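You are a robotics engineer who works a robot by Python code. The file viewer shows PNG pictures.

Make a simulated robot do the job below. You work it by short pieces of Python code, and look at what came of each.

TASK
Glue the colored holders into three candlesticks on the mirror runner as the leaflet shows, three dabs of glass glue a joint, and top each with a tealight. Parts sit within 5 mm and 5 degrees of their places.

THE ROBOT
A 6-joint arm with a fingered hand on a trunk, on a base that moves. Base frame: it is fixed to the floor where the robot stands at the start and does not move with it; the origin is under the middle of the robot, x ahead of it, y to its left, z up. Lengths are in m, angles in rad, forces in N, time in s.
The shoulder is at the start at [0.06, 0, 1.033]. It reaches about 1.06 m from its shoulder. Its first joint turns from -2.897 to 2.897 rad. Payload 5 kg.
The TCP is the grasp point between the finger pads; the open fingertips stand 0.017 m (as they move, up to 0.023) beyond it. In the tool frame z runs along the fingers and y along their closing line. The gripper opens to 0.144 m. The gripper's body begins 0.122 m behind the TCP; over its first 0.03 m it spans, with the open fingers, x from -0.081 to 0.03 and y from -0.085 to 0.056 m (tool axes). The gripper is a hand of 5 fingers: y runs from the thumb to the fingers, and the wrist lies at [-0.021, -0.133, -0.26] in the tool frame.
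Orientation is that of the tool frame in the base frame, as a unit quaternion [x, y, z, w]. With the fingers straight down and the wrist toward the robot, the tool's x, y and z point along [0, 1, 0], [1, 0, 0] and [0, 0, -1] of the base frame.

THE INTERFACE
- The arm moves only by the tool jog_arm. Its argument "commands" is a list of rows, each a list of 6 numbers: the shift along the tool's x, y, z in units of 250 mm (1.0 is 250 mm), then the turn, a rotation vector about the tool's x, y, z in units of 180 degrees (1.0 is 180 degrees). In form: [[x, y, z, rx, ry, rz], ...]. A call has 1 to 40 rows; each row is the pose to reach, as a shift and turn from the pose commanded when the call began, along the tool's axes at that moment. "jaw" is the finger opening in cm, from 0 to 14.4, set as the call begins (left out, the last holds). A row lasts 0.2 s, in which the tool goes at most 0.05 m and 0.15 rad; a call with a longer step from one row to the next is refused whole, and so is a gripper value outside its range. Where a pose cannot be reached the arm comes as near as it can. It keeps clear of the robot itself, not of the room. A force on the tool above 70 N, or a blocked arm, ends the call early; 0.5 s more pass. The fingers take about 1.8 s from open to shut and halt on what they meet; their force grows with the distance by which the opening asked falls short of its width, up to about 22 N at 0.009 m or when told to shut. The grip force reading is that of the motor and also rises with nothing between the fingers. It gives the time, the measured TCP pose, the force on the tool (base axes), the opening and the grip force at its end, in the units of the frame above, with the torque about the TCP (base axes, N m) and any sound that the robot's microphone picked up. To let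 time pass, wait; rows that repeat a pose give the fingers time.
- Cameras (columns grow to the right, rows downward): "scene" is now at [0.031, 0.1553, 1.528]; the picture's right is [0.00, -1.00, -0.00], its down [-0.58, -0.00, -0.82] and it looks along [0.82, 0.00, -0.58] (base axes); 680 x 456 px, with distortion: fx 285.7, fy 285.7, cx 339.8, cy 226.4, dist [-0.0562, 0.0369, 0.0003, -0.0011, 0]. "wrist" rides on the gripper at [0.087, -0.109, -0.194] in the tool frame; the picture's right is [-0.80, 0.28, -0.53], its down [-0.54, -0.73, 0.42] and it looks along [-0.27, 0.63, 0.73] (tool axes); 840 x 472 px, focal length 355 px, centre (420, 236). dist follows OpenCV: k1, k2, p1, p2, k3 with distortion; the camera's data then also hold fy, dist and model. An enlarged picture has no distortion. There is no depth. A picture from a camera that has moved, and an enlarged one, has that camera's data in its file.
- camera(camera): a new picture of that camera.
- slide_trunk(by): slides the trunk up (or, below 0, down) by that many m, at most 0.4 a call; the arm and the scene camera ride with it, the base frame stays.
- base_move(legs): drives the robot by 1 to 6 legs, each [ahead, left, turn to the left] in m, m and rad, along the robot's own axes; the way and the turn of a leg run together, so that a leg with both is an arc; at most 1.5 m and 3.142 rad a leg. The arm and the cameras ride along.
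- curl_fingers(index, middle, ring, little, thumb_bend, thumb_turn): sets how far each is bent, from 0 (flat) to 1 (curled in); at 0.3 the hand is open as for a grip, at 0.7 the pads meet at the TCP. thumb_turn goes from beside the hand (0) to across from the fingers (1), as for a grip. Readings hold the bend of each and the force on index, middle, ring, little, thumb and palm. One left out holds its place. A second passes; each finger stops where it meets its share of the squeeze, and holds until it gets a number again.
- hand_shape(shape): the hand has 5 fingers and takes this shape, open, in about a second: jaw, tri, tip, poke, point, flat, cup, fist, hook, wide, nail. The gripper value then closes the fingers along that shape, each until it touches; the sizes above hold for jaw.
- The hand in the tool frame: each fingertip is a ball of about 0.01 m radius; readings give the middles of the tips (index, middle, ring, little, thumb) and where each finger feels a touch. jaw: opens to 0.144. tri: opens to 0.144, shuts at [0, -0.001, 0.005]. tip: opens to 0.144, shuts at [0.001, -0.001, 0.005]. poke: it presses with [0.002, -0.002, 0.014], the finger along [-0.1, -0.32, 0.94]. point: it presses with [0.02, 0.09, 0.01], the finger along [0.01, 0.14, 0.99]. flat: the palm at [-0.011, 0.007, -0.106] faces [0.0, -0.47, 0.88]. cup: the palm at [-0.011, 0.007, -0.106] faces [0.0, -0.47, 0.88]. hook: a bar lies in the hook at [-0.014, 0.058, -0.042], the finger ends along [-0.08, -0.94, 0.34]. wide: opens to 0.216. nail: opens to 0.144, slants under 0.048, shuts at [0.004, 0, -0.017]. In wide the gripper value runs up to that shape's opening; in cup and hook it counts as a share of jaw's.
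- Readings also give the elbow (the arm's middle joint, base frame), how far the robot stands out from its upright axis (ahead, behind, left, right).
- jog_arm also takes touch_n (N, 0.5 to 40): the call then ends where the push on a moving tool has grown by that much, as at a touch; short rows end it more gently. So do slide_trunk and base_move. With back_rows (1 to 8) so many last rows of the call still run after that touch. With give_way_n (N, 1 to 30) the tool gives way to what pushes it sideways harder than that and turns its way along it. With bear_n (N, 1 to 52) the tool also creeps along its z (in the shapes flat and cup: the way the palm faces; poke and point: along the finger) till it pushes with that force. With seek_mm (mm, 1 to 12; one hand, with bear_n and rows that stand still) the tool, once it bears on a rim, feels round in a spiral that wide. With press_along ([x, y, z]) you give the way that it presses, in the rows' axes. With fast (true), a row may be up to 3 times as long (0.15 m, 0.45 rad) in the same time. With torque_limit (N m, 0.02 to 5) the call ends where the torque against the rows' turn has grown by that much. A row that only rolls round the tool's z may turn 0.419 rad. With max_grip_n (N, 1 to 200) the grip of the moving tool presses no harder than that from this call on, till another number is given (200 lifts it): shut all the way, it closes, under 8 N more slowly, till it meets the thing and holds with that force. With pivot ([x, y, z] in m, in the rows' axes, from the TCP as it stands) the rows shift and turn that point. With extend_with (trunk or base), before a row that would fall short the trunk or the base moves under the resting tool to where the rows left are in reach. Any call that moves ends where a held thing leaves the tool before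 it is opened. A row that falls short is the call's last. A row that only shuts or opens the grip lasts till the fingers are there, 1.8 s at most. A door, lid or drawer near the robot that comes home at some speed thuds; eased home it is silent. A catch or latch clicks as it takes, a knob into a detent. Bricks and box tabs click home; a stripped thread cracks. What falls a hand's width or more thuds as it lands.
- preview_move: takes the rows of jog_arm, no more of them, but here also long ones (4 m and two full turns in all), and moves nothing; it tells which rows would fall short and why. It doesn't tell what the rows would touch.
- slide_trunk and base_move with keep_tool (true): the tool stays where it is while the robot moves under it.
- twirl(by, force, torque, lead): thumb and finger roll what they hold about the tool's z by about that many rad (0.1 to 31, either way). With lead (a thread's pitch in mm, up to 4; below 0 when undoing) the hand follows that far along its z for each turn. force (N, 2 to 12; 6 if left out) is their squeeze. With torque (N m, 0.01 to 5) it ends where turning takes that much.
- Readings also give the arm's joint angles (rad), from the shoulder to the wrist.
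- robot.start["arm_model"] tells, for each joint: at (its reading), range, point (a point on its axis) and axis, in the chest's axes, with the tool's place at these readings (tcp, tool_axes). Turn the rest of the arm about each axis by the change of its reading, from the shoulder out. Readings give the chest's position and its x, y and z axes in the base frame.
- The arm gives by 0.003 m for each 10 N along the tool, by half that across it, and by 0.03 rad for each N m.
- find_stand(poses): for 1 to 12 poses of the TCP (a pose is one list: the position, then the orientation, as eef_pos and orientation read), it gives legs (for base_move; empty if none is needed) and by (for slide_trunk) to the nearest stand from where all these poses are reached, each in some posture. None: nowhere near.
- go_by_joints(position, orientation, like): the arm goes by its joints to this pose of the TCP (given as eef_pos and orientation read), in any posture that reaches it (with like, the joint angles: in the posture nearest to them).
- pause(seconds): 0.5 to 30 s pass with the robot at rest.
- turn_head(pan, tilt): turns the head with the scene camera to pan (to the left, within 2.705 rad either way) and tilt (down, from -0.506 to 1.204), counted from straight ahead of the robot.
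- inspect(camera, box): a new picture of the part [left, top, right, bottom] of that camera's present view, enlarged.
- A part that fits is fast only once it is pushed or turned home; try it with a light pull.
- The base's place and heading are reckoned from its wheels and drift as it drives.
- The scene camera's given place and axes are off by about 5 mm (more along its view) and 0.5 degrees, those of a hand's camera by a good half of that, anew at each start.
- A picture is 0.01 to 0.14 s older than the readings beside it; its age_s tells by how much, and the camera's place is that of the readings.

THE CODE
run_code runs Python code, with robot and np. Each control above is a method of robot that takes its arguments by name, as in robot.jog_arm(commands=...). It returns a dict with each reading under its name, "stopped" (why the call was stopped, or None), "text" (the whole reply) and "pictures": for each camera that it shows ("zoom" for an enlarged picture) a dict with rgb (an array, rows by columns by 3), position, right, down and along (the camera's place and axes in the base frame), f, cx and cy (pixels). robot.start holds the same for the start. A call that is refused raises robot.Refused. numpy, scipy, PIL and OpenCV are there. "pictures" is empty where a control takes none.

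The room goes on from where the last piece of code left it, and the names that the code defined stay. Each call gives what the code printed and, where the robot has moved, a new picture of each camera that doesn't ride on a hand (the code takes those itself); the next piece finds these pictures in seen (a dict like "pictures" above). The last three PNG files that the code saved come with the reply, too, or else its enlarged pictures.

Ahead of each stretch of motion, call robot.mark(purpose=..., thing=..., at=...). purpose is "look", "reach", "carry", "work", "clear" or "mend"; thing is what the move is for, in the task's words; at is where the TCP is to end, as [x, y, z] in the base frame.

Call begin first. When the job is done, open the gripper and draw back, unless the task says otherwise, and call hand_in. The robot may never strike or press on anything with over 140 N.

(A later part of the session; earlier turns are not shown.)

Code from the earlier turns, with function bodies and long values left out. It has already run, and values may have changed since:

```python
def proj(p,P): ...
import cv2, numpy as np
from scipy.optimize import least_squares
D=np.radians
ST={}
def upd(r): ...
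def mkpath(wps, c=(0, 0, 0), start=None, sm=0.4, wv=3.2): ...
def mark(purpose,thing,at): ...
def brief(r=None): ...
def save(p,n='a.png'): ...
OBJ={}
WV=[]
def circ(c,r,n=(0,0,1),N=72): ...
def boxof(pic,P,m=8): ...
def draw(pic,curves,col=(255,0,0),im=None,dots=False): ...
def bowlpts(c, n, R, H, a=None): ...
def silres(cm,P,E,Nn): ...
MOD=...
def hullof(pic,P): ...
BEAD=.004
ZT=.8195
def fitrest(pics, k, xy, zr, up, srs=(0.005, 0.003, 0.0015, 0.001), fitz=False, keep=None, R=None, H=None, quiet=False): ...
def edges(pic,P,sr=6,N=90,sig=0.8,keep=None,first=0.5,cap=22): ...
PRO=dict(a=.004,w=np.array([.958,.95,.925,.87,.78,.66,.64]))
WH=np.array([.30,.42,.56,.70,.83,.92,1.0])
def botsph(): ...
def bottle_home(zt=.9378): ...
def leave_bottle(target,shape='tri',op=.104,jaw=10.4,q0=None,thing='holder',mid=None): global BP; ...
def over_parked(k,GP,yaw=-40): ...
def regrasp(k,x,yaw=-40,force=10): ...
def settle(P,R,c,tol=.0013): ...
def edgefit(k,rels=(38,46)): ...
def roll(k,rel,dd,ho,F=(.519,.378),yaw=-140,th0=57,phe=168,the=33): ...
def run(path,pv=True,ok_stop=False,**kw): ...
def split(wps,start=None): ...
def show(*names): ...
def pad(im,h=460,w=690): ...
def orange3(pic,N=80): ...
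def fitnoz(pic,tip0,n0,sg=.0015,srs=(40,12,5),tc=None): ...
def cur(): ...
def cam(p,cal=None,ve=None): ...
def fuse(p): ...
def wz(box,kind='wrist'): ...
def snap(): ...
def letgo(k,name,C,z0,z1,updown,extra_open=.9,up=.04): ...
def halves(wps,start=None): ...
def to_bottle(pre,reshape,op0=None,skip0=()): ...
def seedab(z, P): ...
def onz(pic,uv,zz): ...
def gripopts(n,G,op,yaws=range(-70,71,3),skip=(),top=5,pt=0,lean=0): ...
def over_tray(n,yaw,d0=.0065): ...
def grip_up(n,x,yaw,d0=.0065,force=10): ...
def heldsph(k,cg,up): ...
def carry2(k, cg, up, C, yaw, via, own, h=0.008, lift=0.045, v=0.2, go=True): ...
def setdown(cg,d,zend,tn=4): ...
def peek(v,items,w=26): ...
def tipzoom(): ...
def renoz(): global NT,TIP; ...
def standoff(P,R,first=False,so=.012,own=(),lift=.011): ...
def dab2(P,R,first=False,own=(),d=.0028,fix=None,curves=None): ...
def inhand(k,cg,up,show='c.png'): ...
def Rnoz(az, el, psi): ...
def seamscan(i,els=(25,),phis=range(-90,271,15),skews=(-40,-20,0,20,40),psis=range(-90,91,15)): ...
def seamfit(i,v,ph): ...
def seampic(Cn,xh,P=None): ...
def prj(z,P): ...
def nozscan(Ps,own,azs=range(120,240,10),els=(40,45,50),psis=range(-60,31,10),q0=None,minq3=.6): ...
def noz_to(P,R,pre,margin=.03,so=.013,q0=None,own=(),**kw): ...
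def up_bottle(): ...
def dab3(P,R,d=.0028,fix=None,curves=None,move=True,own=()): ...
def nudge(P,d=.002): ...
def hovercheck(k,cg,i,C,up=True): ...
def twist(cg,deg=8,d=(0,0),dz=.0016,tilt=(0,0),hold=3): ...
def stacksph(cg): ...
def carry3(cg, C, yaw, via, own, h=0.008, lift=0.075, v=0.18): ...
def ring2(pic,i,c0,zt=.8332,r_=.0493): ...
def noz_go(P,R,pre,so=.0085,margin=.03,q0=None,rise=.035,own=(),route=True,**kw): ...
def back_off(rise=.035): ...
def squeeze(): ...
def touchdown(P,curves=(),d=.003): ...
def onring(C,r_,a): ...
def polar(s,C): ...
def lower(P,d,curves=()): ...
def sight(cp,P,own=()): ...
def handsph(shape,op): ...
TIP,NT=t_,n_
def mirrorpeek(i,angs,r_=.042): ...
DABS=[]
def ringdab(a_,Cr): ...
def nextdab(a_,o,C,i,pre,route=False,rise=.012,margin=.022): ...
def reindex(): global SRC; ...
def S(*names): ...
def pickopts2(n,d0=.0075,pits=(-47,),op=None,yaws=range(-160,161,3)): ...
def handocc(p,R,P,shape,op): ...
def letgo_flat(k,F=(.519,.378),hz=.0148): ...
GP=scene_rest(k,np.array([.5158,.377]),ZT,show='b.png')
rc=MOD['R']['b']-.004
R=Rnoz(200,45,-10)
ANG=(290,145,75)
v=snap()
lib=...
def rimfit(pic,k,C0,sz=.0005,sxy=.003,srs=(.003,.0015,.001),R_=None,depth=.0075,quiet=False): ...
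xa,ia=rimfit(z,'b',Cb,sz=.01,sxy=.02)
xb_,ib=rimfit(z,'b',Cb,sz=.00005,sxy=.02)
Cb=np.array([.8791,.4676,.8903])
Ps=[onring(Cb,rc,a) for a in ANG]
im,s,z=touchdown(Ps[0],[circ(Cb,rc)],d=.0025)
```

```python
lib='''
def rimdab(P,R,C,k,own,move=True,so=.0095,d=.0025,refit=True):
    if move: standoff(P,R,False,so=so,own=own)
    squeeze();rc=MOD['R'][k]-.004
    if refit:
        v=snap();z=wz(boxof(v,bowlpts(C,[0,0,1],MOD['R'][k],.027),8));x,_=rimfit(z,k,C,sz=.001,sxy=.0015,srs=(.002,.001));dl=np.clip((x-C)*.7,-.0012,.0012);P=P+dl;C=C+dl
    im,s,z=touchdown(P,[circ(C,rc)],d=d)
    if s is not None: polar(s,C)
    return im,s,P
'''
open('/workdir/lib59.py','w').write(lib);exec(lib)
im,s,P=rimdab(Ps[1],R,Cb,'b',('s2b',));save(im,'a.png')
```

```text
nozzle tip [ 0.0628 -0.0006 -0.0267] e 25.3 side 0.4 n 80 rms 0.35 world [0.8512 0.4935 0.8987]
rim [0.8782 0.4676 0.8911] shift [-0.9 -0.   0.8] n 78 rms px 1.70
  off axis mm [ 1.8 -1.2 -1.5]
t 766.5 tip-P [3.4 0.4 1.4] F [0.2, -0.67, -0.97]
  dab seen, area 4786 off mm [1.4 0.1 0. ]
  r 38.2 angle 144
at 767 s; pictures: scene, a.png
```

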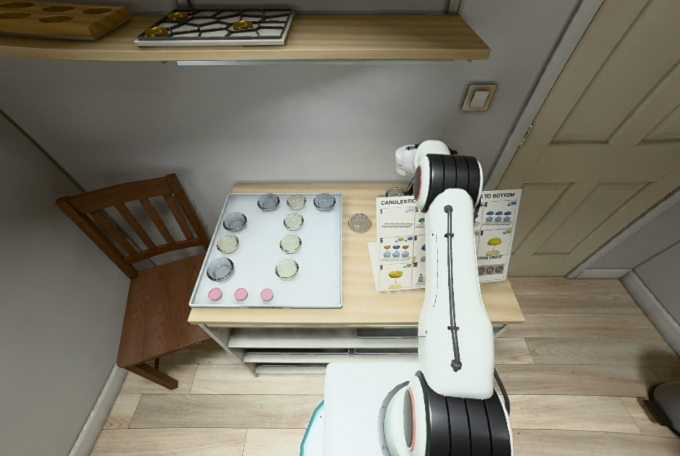

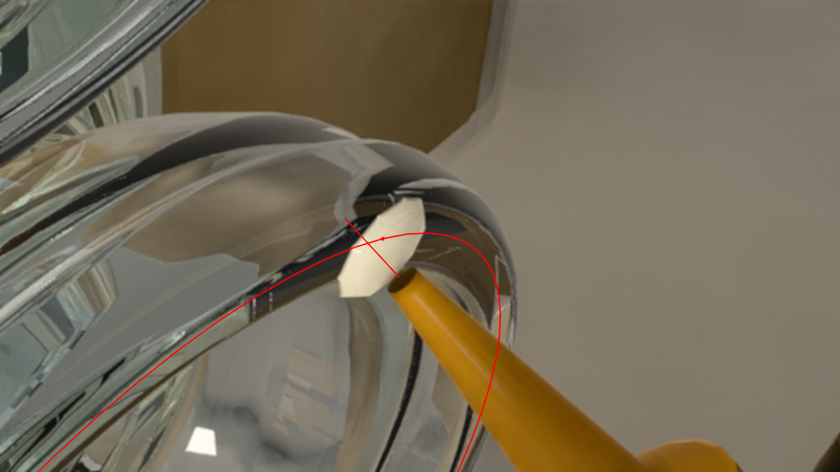

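```python
Cb=np.array([.8787,.4676,.8906])
im,s,P=rimdab(onring(Cb,rc,75),R,Cb,'b',('s2b',));save(im,'a.png')
v=snap();z=wz(boxof(v,bowlpts(Cb,[0,0,1],MOD['R']['b'],.027),8));save(draw(z,[circ(Cb,rc)]),'b.png')
```

```text
nozzle tip [ 0.063  -0.0001 -0.0262] e 24.7 side 0.7 n 80 rms 0.29 world [0.8945 0.5072 0.8956]
rim [0.8779 0.4669 0.8913] shift [-0.8 -0.7  0.7] n 85 rms px 1.39
  off axis mm [-0.6 -0.4  0.8]
t 769.6 tip-P [2.6 1.  3.3] F [0.45, 0.23, -0.31]
  no dab seen
at 770 s; pictures: scene, a.png, b.png
```

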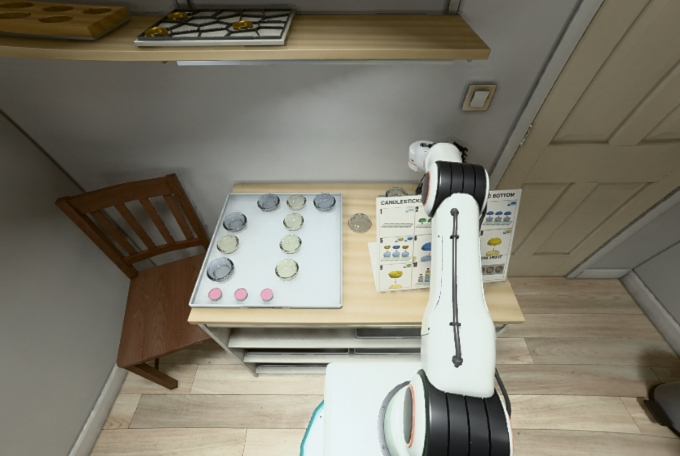

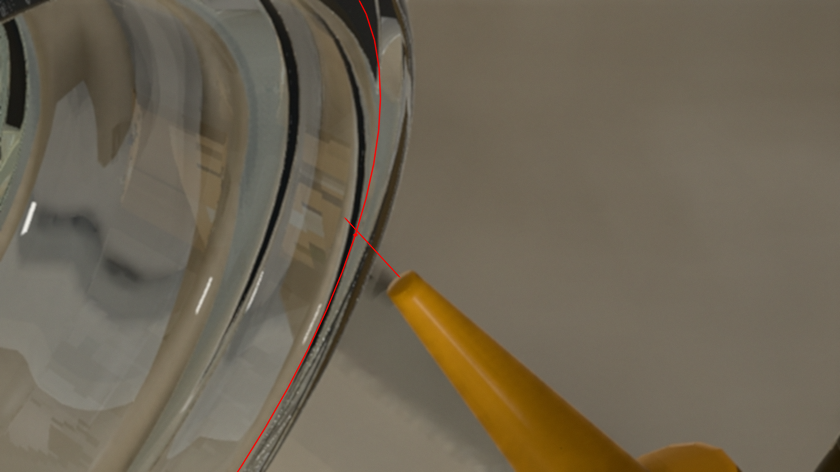

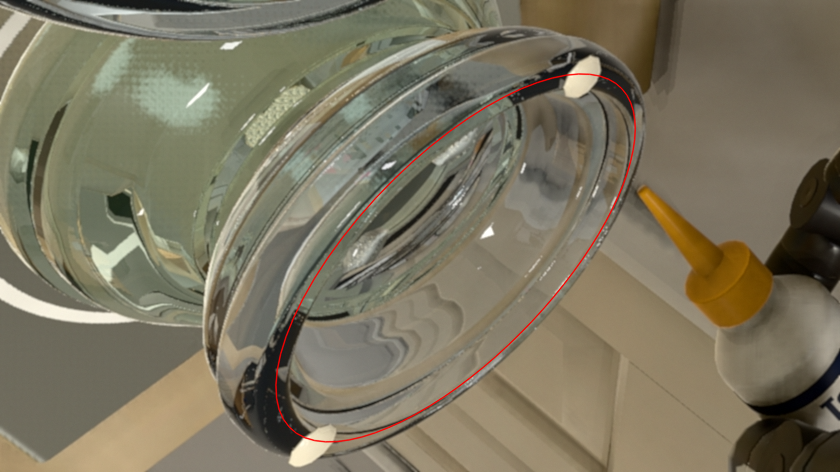

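```python
x,im=rimfit(z,'b',Cb,sz=.001,sxy=.0015,srs=(.002,.001));save(im,'b.png');renoz()
p,R_=cur();P=onring(x,rc,75);print('tip-P',(p+R_@TIP-P)*1000,R_@NT)
```

```text
rim [0.8779 0.4671 0.8925] shift [-0.8 -0.5  1.9] n 83 rms px 1.46
nozzle tip [ 0.0631 -0.0003 -0.0261] e 24.7 side 0.6 n 80 rms 0.27 world [0.891  0.5058 0.8945]
tip-P [2.8908 0.7148 2.0149] [-0.71   -0.2306 -0.6654]
at 770 s; pictures: b.png
```

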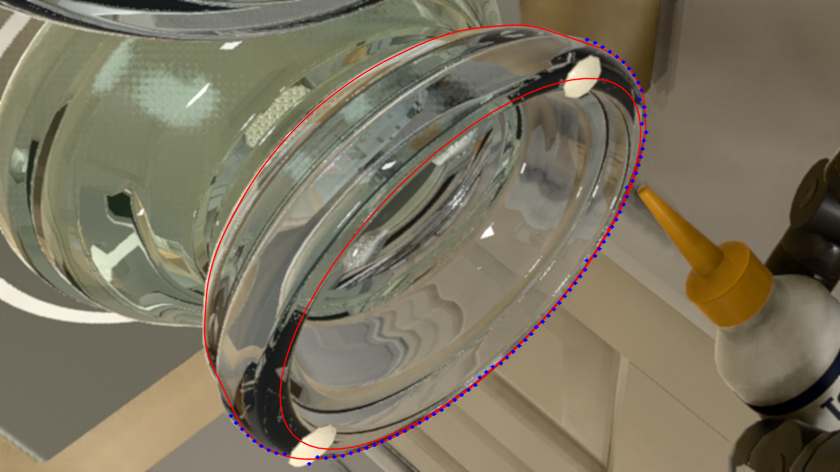

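```python
P=onring(np.array([.8785,.4674,.8912]),rc,75)
im,s,z=lower(P,[.0007,.0004,-.0015],[circ(np.array([.8785,.4674,.8912]),rc)]);save(im,'a.png');save(z['rgb'],'b.png')
```

```text
t 770.5 tip-P [2.  0.4 1.6]
  dab seen, area 4947 off mm [-1.2 -1.2  0. ]
at 771 s; pictures: scene, a.png, b.png
```

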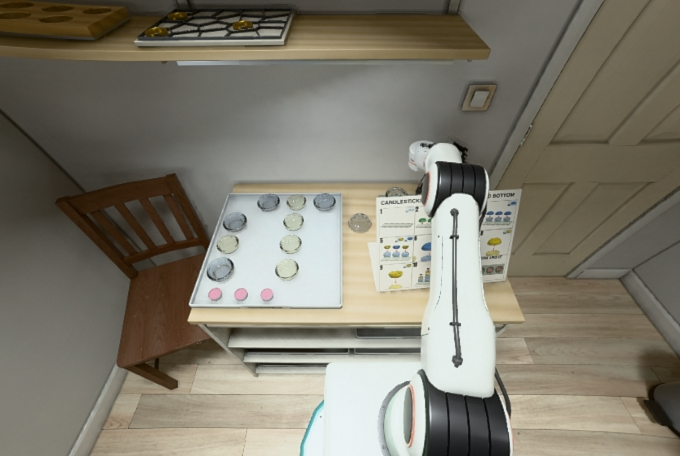

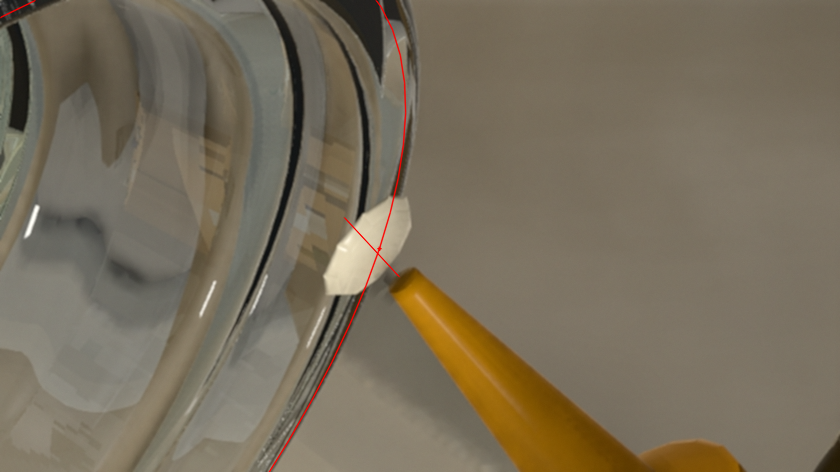

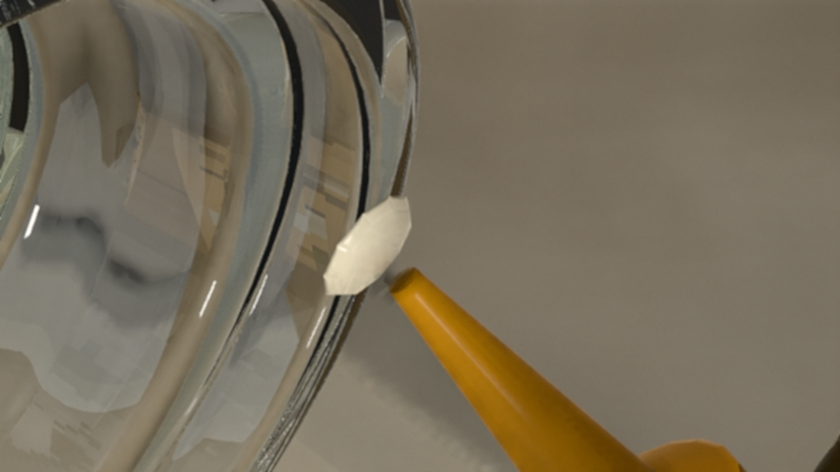

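```python
bottle_home()
leave_bottle(over_parked('b',GP),op=.0976,jaw=9.8,thing='blue holder');brief()
v=snap();z=wz(boxof(v,bowlpts(np.r_[GP[:2],ZT],[0,0,-1],MOD['R']['b'],.027),10));x,im=fitrest([z],'b',GP[:2],ZT,False,srs=(.003,.0015,.001),H=.027);save(im[0],'a.png');print('since',ST['r']['time']-DABS[0])
```

```text
stop: stopped in row 3: the force on the tool changed by as much a
bottle tip [0.3815 0.0837 0.9385] t 779.5
rows 46 ikerr 0.0000 maxdq 0.19 q_end [-0.28  0.69  1.75 -1.3   0.7   1.73] |q6|min 0.32 {}
t 792.9 tcp [0.5182 0.3764 0.8774] pinch [0.513  0.3798 0.8725] F [ 0.2751  0.156  -0.5   ] M [ 0.0558  0.0171 -0.01  ] open 0.0979 ff [0.0, 0.1, 0.0, 0.1, 0.1, 0.1] tips [0.0127 0.0589 0.0059] [-0.0003 -0.0605  0.0039] q [-0.283  0.681  1.759 -1.307  0.702  1.731]
rest [0.52   0.3769 0.8195] n [91] rms 0.60
since 29.899999999999977
at 793 s; pictures: scene, a.png
```

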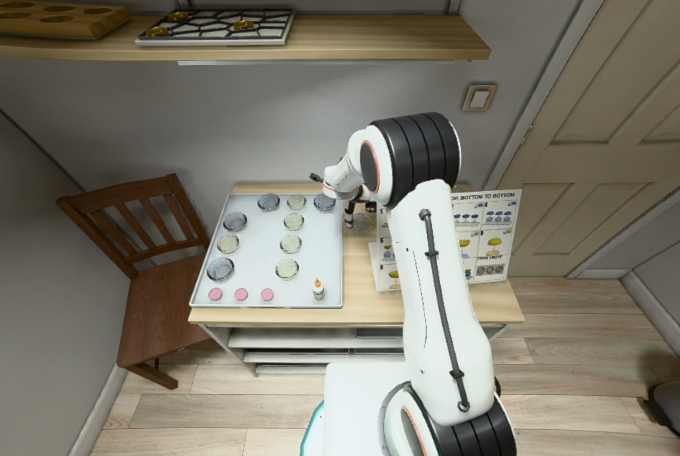

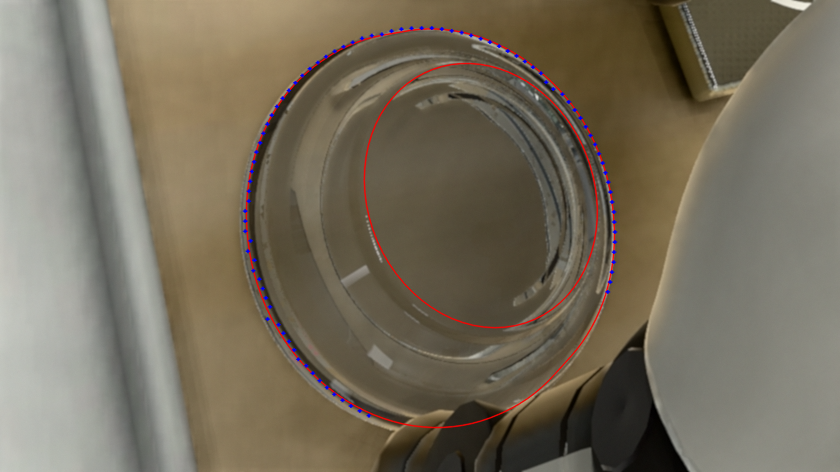

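```python
x[:2]+=[-.0004,-.0001]
cg=regrasp('b',x);snap();cg=inhand('b',cg,False);print(cg)
Cb=np.array([.8787,.4674,.8903]);OBJ['s2b'][:2]=Cb[:2]
via=[(.60,.41,.915),(.70,.445,.928),(.80,.462,.928)]
pa=carry2('b',cg,False,Cb,-60,via,'s2b',go=False)
```

```text
t 796.9 tcp [0.5198 0.3768 0.8388] pinch [0.5127 0.3786 0.8336] F [ 0.78   -1.3754 -0.5   ] M [ 0.0379 -0.0476  0.    ] open 0.0744 ff [4.4, 5.0, 0.0, 0.0, 9.2, 0.0] tips [0.0131 0.045  0.0061] [ 0.0002 -0.0515  0.0043] q [-0.276  0.763  1.726 -1.344  0.675  1.798]
  > mean force: [-0.06, -0.04, 0.04]
  > touch: [[0.0099, 0.0385, 0.0082], [-0.0116, 0.0378, 0.0083], -, -, [-0.0005, -0.0434, 0.0066]]
cg model [ 0.0002 -0.0002  0.0193] seen [-0.0004 -0.0027  0.0193] touch y -0.0021249999999999984
[-0.0001 -0.0015  0.0193]
rows 10 ikerr 0.0000 maxdq 0.16 q_end [ 0.24  0.87  1.23 -0.95  0.81  1.08] |q6|min 0.72 {'leaflet': (0.0284, 'side3', 0), 's2b': (0.0293, 'held', 9), 's0b': (0.0147, 'mtip', 1)}
rows 3 ikerr 0.0000 maxdq 0.03 q_end [ 0.26  0.91  1.2  -0.96  0.79  1.1 ] |q6|min 0.79 {}
at 797 s; pictures: scene, c.png
```

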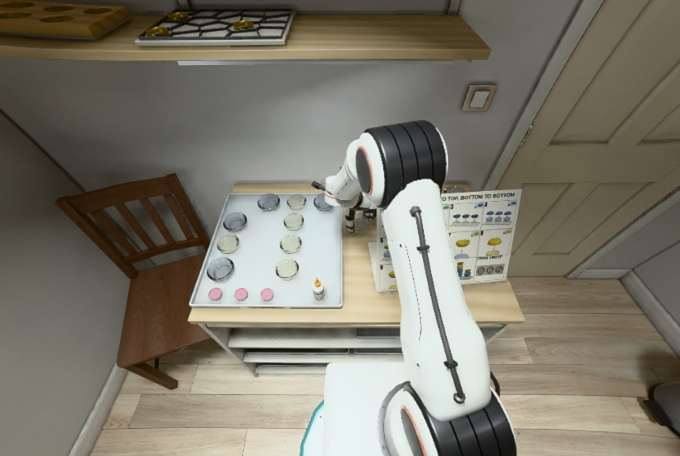

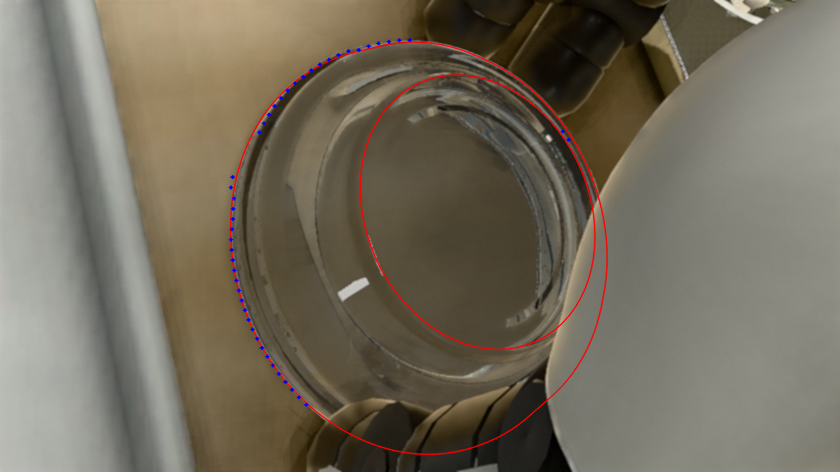

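```python
cg=np.array([-.0003,-.0022,.0193])
carry2('b',cg,False,Cb,-60,via,'s2b');brief()
v=snap();p,R=cur();c=p+R@cg;print('held by model',c,'since',ST['r']['time']-DABS[0])
z=wz(boxof(v,np.r_[bowlpts(Cb,[0,0,1],MOD['R']['b'],.027),bowlpts(c,[0,0,-1],MOD['R']['b'],.027)],8))
save(draw(z,[hullof(z,bowlpts(Cb,[0,0,1],MOD['R']['b'],.027))],col=(0,255,0),im=draw(z,[hullof(z,bowlpts(c,[0,0,-1],MOD['R']['b'],.027))])),'a.png');save(z['rgb'],'b.png')
```

```text
rows 10 ikerr 0.0000 maxdq 0.16 q_end [ 0.24  0.87  1.23 -0.95  0.81  1.08] |q6|min 0.72 {'leaflet': (0.0285, 'side3', 0), 's2b': (0.0293, 'held', 9), 's0b': (0.0144, 'mtip', 1)}
rows 3 ikerr 0.0000 maxdq 0.03 q_end [ 0.26  0.92  1.2  -0.96  0.79  1.1 ] |q6|min 0.79 {}
t 801.2 tcp [0.8798 0.4705 0.916 ] pinch [0.8737 0.4746 0.9108] F [-0.4089 -0.3046 -0.9   ] M [-0.0007  0.0141 -0.02  ] open 0.074 ff [3.9, 4.6, 0.1, 0.0, 8.5, 0.0] tips [0.0131 0.045  0.0061] [ 0.0002 -0.0515  0.0043] q [ 0.26   0.92   1.196 -0.958  0.791  1.094]
  > touch: [[0.0095, 0.0375, 0.008], [-0.0116, 0.0378, 0.0085], -, -, [0.0002, -0.0426, 0.0069]]
held by model [0.8778 0.4698 0.8969] since 38.200000000000045
at 801 s; pictures: scene, a.png, b.png
```

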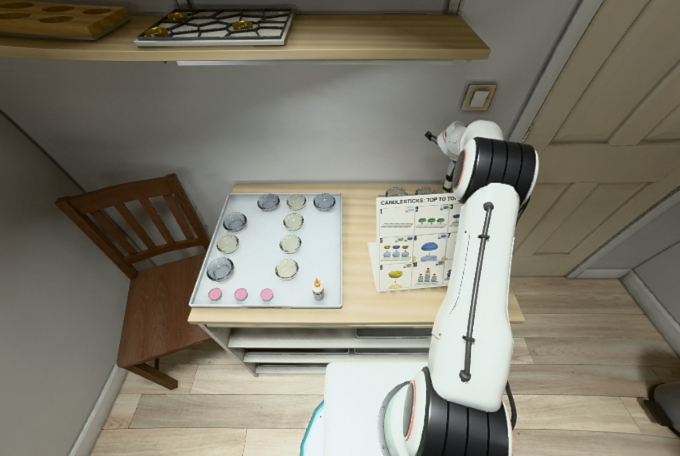

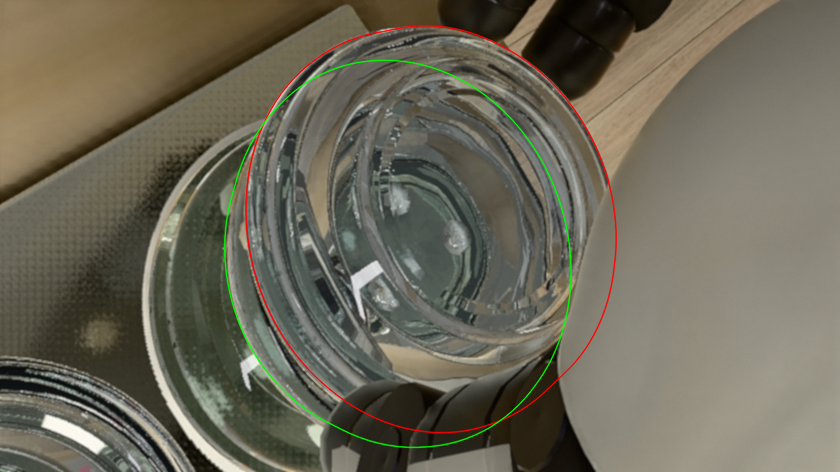

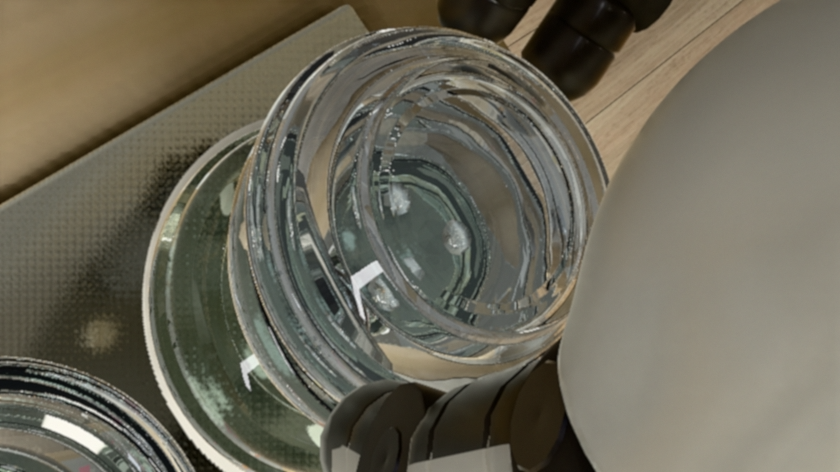

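```python
lib='''
def jointlook(k,C,c,angs,lower_k=None):
    v=snap();Rk=MOD['R'][k];z=wz(boxof(v,np.r_[bowlpts(C,[0,0,1],Rk,.027),bowlpts(c,[0,0,-1],Rk,.027)],8))
    save(draw(z,[hullof(z,bowlpts(C,[0,0,1],Rk,.027))],col=(0,255,0),im=draw(z,[hullof(z,bowlpts(c,[0,0,-1],Rk,.027))])),'a.png')
    save(peek(v,[('%d'%a_,onring(C,Rk-.004,a_)) for a_ in angs],w=18),'b.png');return z
'''
open('/workdir/lib60.py','w').write(lib);exec(lib)
c,v=setdown(cg,[.0015,-.0026],.8903,tn=4)
z=jointlook('b',Cb,c,(145,290,75))
```

```text
stop: stopped in row 5: the force on the tool changed by as much a
t 802.9 tcp [0.8812 0.4688 0.909 ] pinch [0.875  0.4729 0.9042] F [-0.9217  0.0226  0.    ] M [ 0.0535 -0.0751  0.03  ] open 0.0739 ff [4.4, 4.8, 0.1, 0.0, 9.2, 0.1] tips [0.0132 0.0449 0.0053] [ 0.0002 -0.0515  0.0043] q [ 0.264  0.925  1.208 -0.97   0.771  1.119]
  > touch: [[0.0097, 0.0385, 0.0076], [-0.0099, 0.0371, 0.0077], -, -, [-0.0001, -0.0443, 0.0072]]
  > stopped in row 5: the force on the tool changed by as much as was asked; the commanded pose now lies on the row's line, as far along as the tool got
held by model [0.879  0.4671 0.8897] since first dab 39.9
at 803 s; pictures: scene, a.png, b.png
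```

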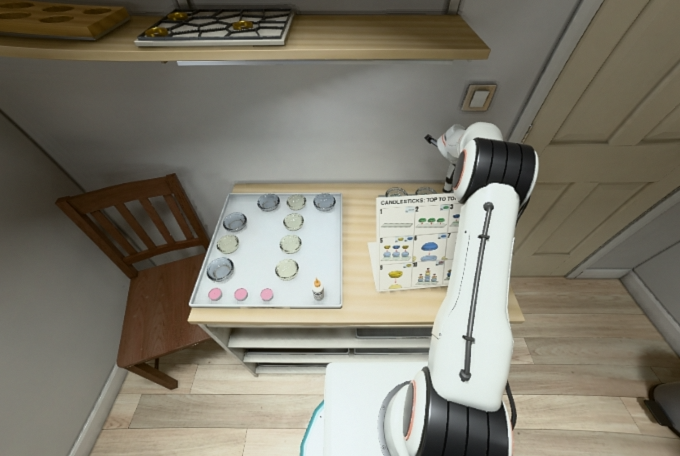

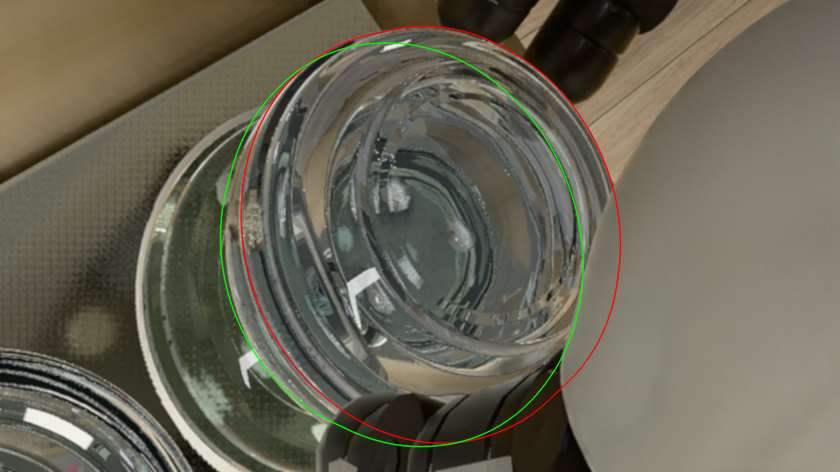

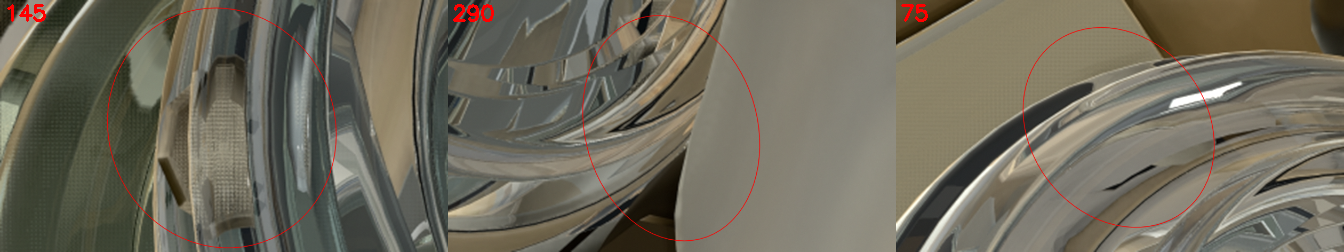

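```python
mark('work','blue holder',cur()[0])
twist(cg,7,(0,0),dz=.0017,tilt=(0,-.25),hold=3)
snap();p,R=cur();c=p+R@cg;print('held by model',c,'since',ST['r']['time']-DABS[0])
z=jointlook('b',Cb,c,(145,290,75))
```

```text
t 804.5 tcp [0.8812 0.4692 0.9091] pinch [0.8746 0.4722 0.9041] F [-0.9291  0.1638  3.4   ] M [ 0.0096 -0.0491 -0.05  ] open 0.0736 ff [5.2, 5.3, 0.1, 0.0, 9.6, 0.1] tips [0.0119 0.0445 0.0057] [ 0.0009 -0.0516  0.0041] q [ 0.283  0.899  1.257 -0.93   0.656  1.044]
  > mean force: [-0.5, 0.02, 3.95]
  > touch: [[0.009, 0.0381, 0.008], [-0.0119, 0.0371, 0.0086], -, -, [-0.0002, -0.0442, 0.0067]]
held by model [0.8795 0.4682 0.8899] since 41.5
at 805 s; pictures: scene, a.png, b.png
```

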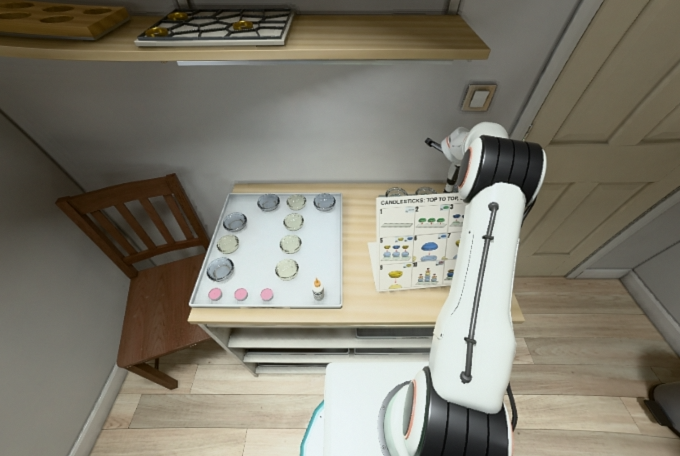

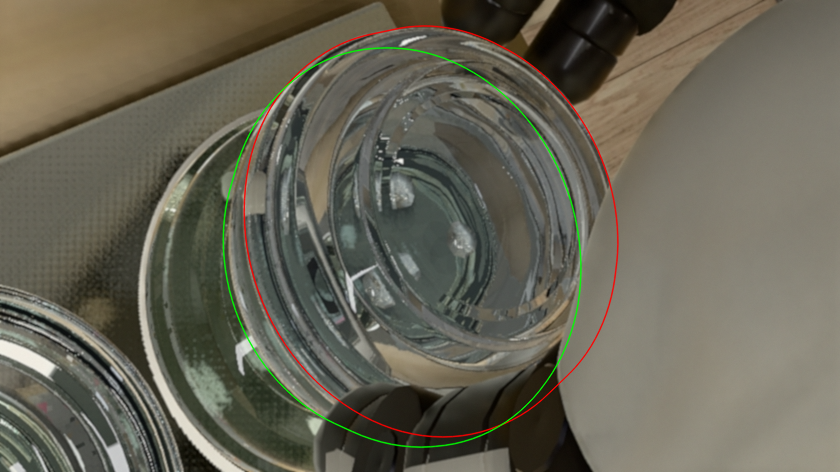

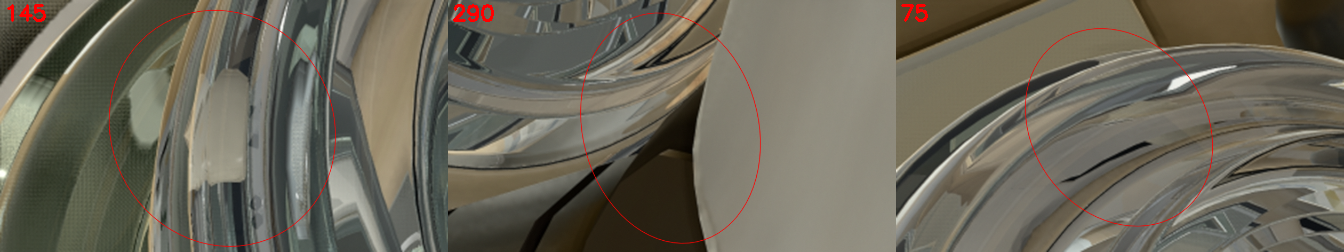

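```python
upd(robot.pause(seconds=.6));brief()
snap();p,R=cur();c=p+R@cg;print('held by model',c,'since',ST['r']['time']-DABS[0])
z=jointlook('b',Cb,c,(145,290,75))
```

```text
t 805.1 tcp [0.8814 0.4691 0.9091] pinch [0.8748 0.4721 0.9041] F [-0.6988 -0.1781  2.2   ] M [ 0.0491  0.0096 -0.07  ] open 0.0735 ff [5.0, 5.4, 0.1, 0.0, 10.1, 0.1] tips [0.0119 0.0445 0.0057] [ 0.0009 -0.0516  0.0041] q [ 0.283  0.899  1.258 -0.929  0.654  1.042]
  > mean force: [-0.59, 0.75, 3.59]
  > touch: [[0.0089, 0.0379, 0.0084], [-0.0123, 0.0373, 0.0088], -, -, [0.0001, -0.0439, 0.0071]]
held by model [0.8797 0.4682 0.8899] since 42.10000000000002
at 805 s; pictures: scene, a.png, b.png
```

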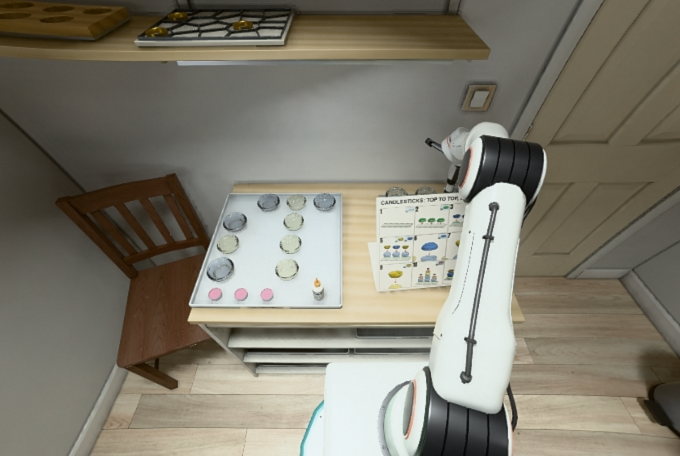

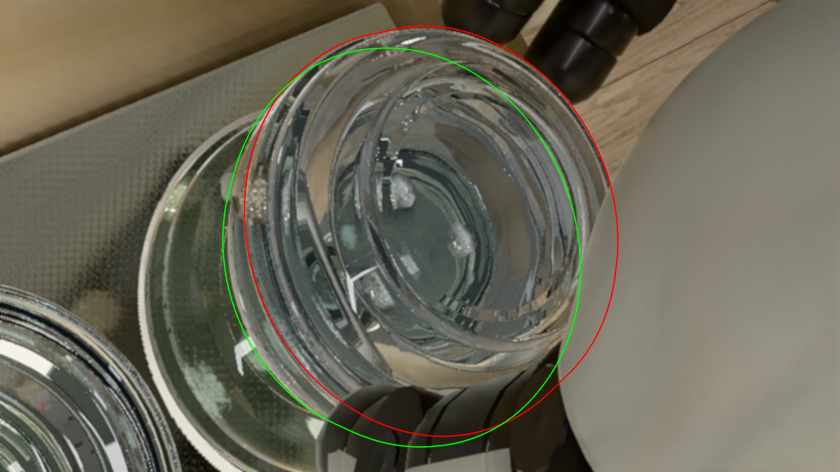

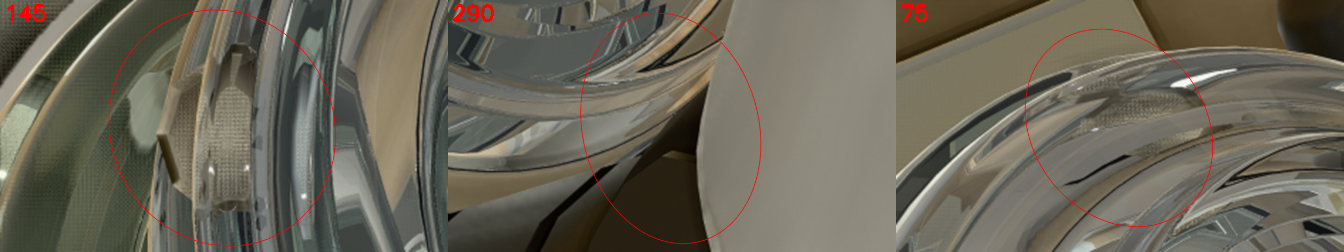

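```python
v=WV[-1];z2=wz(boxof(v,np.r_[circ(np.array([.881,.464,.833]),.056),circ(c,.046)],8))
Cr=ring2(z2,2,np.array([.881,.464,.833]),.833,.0492)
xh,im=fitrest([z2],'b',c[:2],c[2],False,srs=(.002,.001),H=.027)
xg,im2=fitrest([z2],'g',(.8778,.466),.833,False,srs=(.002,.001),keep=lambda P:(P[:,0]<.85)&(P[:,2]<.845))
save(draw(z2,[circ(Cr,.0492)],col=(255,255,0),im=im[0]),'a.png');save(im2[0],'b.png');print('held-ring',(xh-Cr)[:2]*1000,(c-Cr)[:2]*1000,'green-ring',(xg-Cr)[:2]*1000)
```

```text
ring 2 [0.883  0.4644 0.8331] n 38
rest [0.8789 0.4677 0.8899] n [51] rms 0.69
rest [0.8778 0.4659 0.833 ] n [33] rms 0.60
held-ring [-4.1382  3.2074] [-3.3505  3.7326] green-ring [-5.277   1.4336]
at 805 s; pictures: a.png, b.png
```

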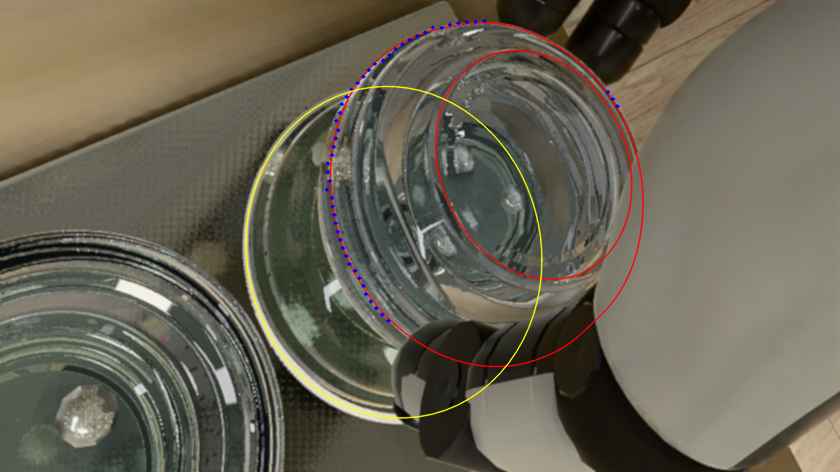

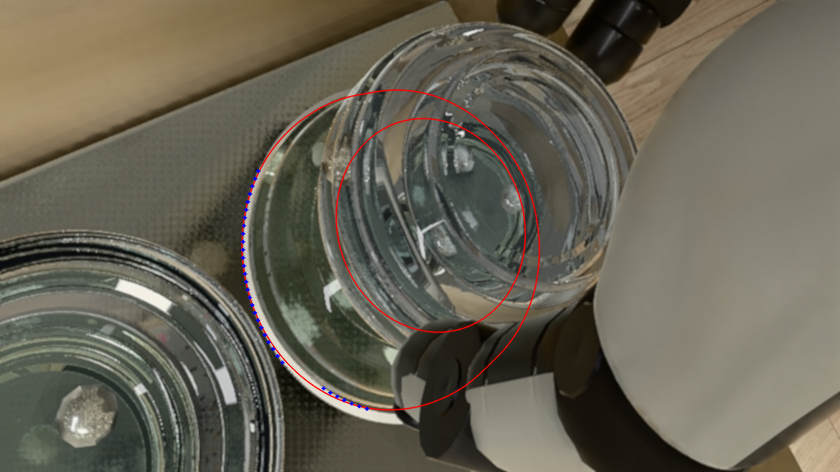

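```python
twist(cg,-7,(.0018,-.0007),dz=.0015,tilt=(0,0),hold=6)
v=snap();p,R=cur();c=p+R@cg;print('held by model',c,'since',ST['r']['time']-DABS[0])
z=jointlook('b',Cb,c,(145,290,75))
z2=wz(boxof(v,np.r_[circ(np.array([.881,.464,.833]),.056),circ(c,.046)],8))
Cr=ring2(z2,2,np.array([.883,.464,.833]),.833,.0492)
xh,im=fitrest([z2],'b',c[:2],c[2],False,srs=(.002,.001),H=.027);print('held-ring',(xh-Cr)[:2]*1000,(c-Cr)[:2]*1000)
```

```text
t 807.0 tcp [0.8826 0.4683 0.9072] pinch [0.8763 0.4716 0.9021] F [-0.3641  0.1934  6.    ] M [-0.0594  0.0535  0.16  ] open 0.0739 ff [4.7, 5.0, 0.1, 0.1, 10.3, 0.0] tips [0.0128 0.0445 0.0046] [-0.0008 -0.0521  0.0054] q [ 0.265  0.923  1.213 -0.977  0.763  1.121]
  > mean force: [-0.67, 1.35, 5.19]
  > touch: [[0.0107, 0.0376, 0.0082], [-0.0104, 0.0383, 0.0076], -, -, [-0.001, -0.0437, 0.0069]]
held by model [0.8814 0.4666 0.8879] since 44.0
ring 2 [0.8829 0.4639 0.8329] n 41
rest [0.8802 0.4662 0.8879] n [50] rms 0.74
held-ring [-2.6728  2.3663] [-1.5142  2.7701]
at 807 s; pictures: scene, a.png, b.png
```

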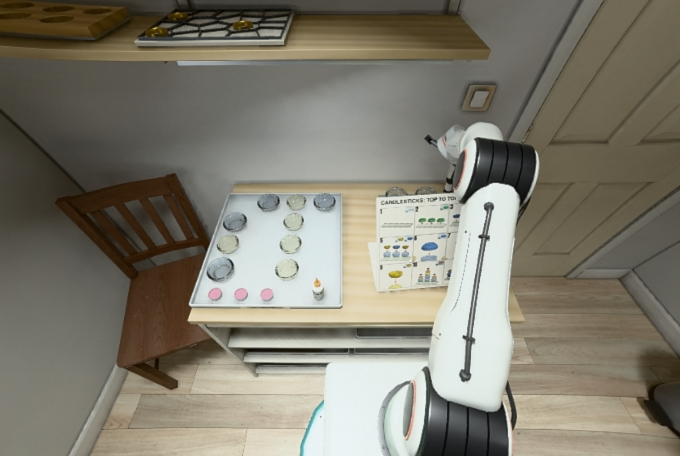

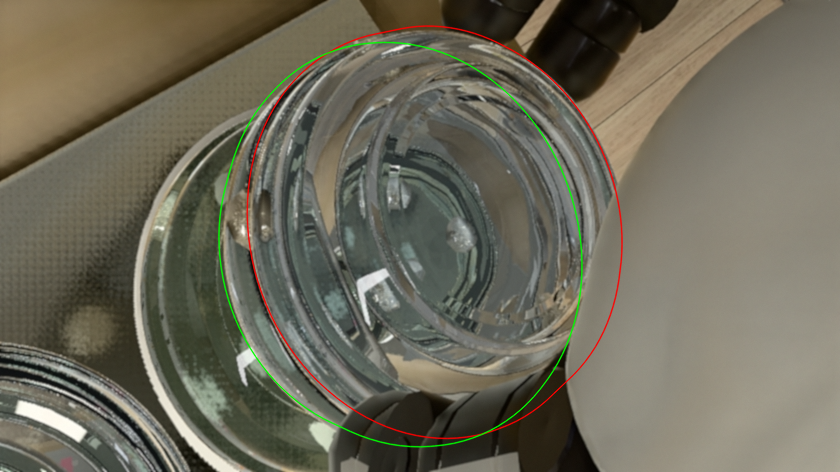

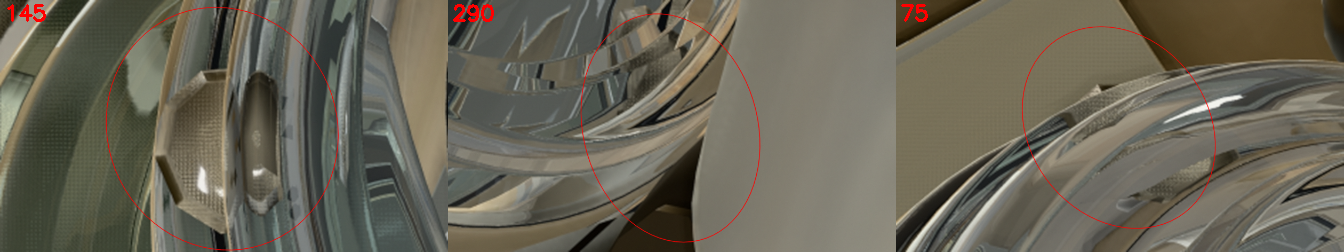

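```python
pre=letgo('b','s2c',[.8803,.4663],.890,.918,-1,extra_open=1.0,up=.055)
run(mkpath(pre),pv=False);brief()
v=snap();z2=wz(boxof(v,np.r_[circ(np.array([.883,.464,.833]),.056),circ(np.array([.88,.466,.917]),.03),circ(np.array([.88,.466,.89]),.046)],6))
Cr=ring2(z2,2,np.array([.883,.464,.833]),.833,.0492);ZR1=z2
xh,im=fitrest([z2],'b',(.880,.4663),.890,False,srs=(.002,.001),H=.027);print((xh-Cr)*1000)
save(draw(z2,[circ(Cr,.0492)],col=(255,255,0),im=im[0]),'a.png')
zl=wz(boxof(v,np.array([onring(Cr,r_,a) for r_ in (.04,.053) for a in range(110,230,10)]),3));save(zl['rgb'],'b.png');ZL1=zl;save(v['rgb'],'c.png')
```

```text
open 0.0981 [0.0, 0.0, 0.0, 0.0, 0.1, 0.0]
t 810.9 tcp [0.8825 0.4673 0.9585] pinch [0.8784 0.4725 0.9529] F [-0.2825 -0.0148 -0.3   ] M [-0.0275 -0.0156 -0.02  ] open 0.0981 ff [0.0, 0.0, 0.0, 0.1, 0.0, 0.0] tips [0.013  0.0578 0.0063] [ 0.0001 -0.0598  0.005 ] q [ 0.265  0.85   1.211 -0.937  0.833  1.035]
ring 2 [0.8824 0.4646 0.8329] n 42
rest [0.8794 0.4673 0.8901] n [92] rms 0.83
[-2.9797  2.7234 57.1777]
at 811 s; pictures: scene, a.png, b.png, c.png
```

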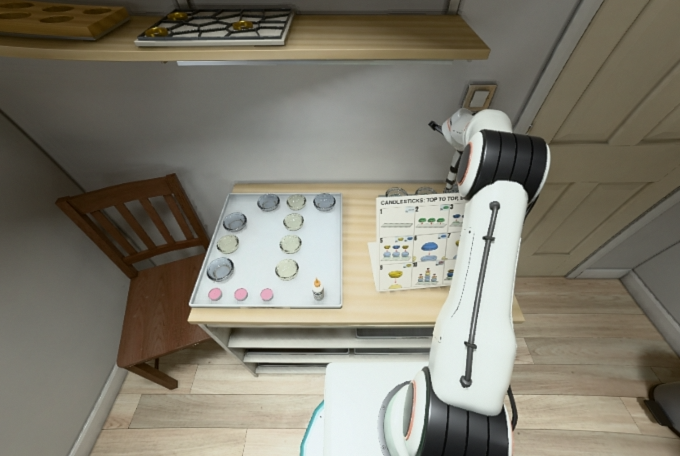

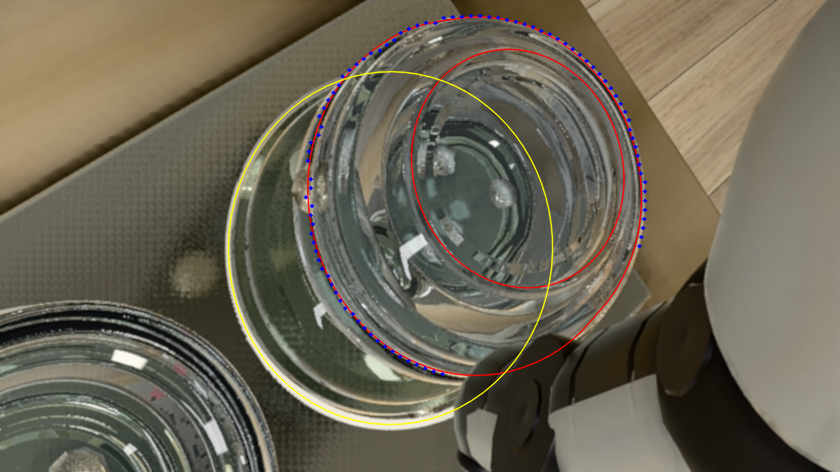

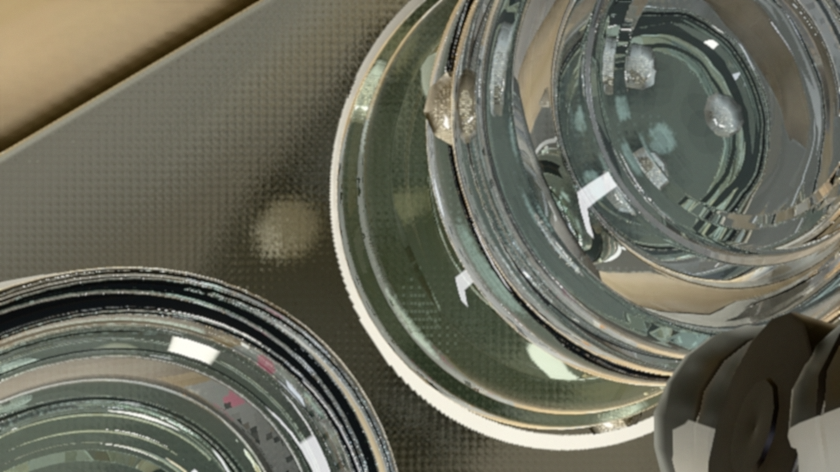

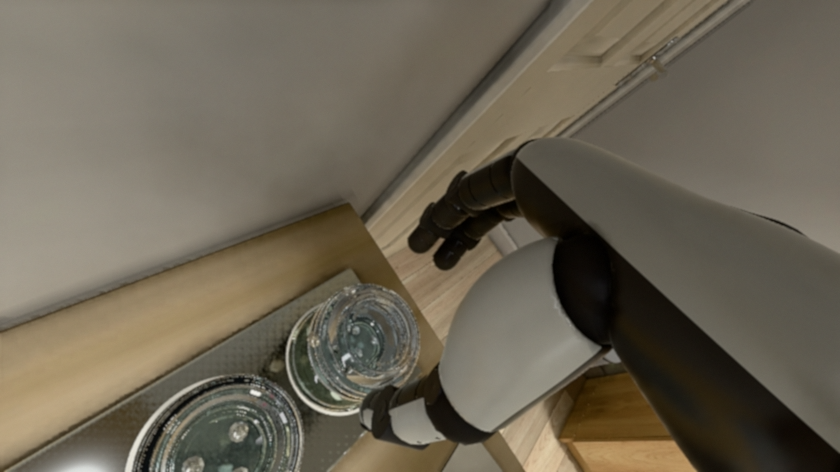

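```python
lib='''
def unroll(pic,C,a0=80,a1=270,r0=.038,r1=.055,zz=None,W=1140,Hh=340):
    A=D(np.linspace(a0,a1,W));r=np.linspace(r1,r0,Hh);P=np.stack([C[0]+r[:,None]*np.cos(A),C[1]+r[:,None]*np.sin(A),np.full((Hh,W),C[2] if zz is None else zz)],-1)
    uv=proj(cam(pic),P.reshape(-1,3)).reshape(Hh,W,2).astype(np.float32);im=cv2.remap(pic['rgb'],uv[...,0],uv[...,1],cv2.INTER_CUBIC).copy()
    for rr_ in np.arange(np.ceil(r0*1000),r1*1000,1):
        y=int((r1-rr_/1000)/(r1-r0)*(Hh-1));cv2.line(im,(0,y),(8,y),(255,0,0),1)
        if rr_%2==0: cv2.putText(im,'%d'%rr_,(10,y+4),0,.4,(255,0,0),1)
    for a in range(int(np.ceil(a0/20)*20),int(a1),20):
        x=int((a-a0)/(a1-a0)*(W-1));cv2.putText(im,'%d'%a,(x-10,12),0,.4,(255,0,0),1);cv2.line(im,(x,14),(x,22),(255,0,0),1)
    return im
def silcurve(pic,C,Cg,Rg,a=.004):
    # outline of a rim bead that lies on the plane, as (angle, radius) about C in the plane z=C[2]
    P=bowlpts(Cg,[0,0,-1],Rg,.0295);P=P[P[:,2]<Cg[2]+.0075];cp=cam(pic)['position'];Q=cp+(P-cp)*((C[2]-cp[2])/(P[:,2]-cp[2]))[:,None]
    h=cv2.convexHull((Q[:,:2]-C[:2]).astype(np.float32))[:,0];return np.degrees(np.arctan2(h[:,1],h[:,0]))%360,np.hypot(*h.T)
def overlay(im,ar,col,a0=80,a1=270,r0=.038,r1=.055):
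    Hh,W=im.shape[:2]
    for a,r in zip(*ar):
        if a<a0: a+=360
        if a0<a<a1: cv2.circle(im,(int((a-a0)/(a1-a0)*(W-1)),int((r1-r)/(r1-r0)*(Hh-1))),2,col,-1)
    return im
'''
open('/workdir/lib61.py','w').write(lib);exec(lib)
im=unroll(ZL1,Cr);im0=im.copy()
overlay(im,silcurve(ZL1,Cr,Cr+[-.0035,.002,0],.046),(255,0,0));overlay(im,silcurve(ZL1,Cr,Cr,.046),(0,255,255))
save(np.vstack([im0,im]),'a.png');print(cam(ZL1)['position'],Cr)
```

```text
[0.7433 0.4863 1.1513] [0.8824 0.4646 0.8329]
at 811 s; pictures: a.png
```

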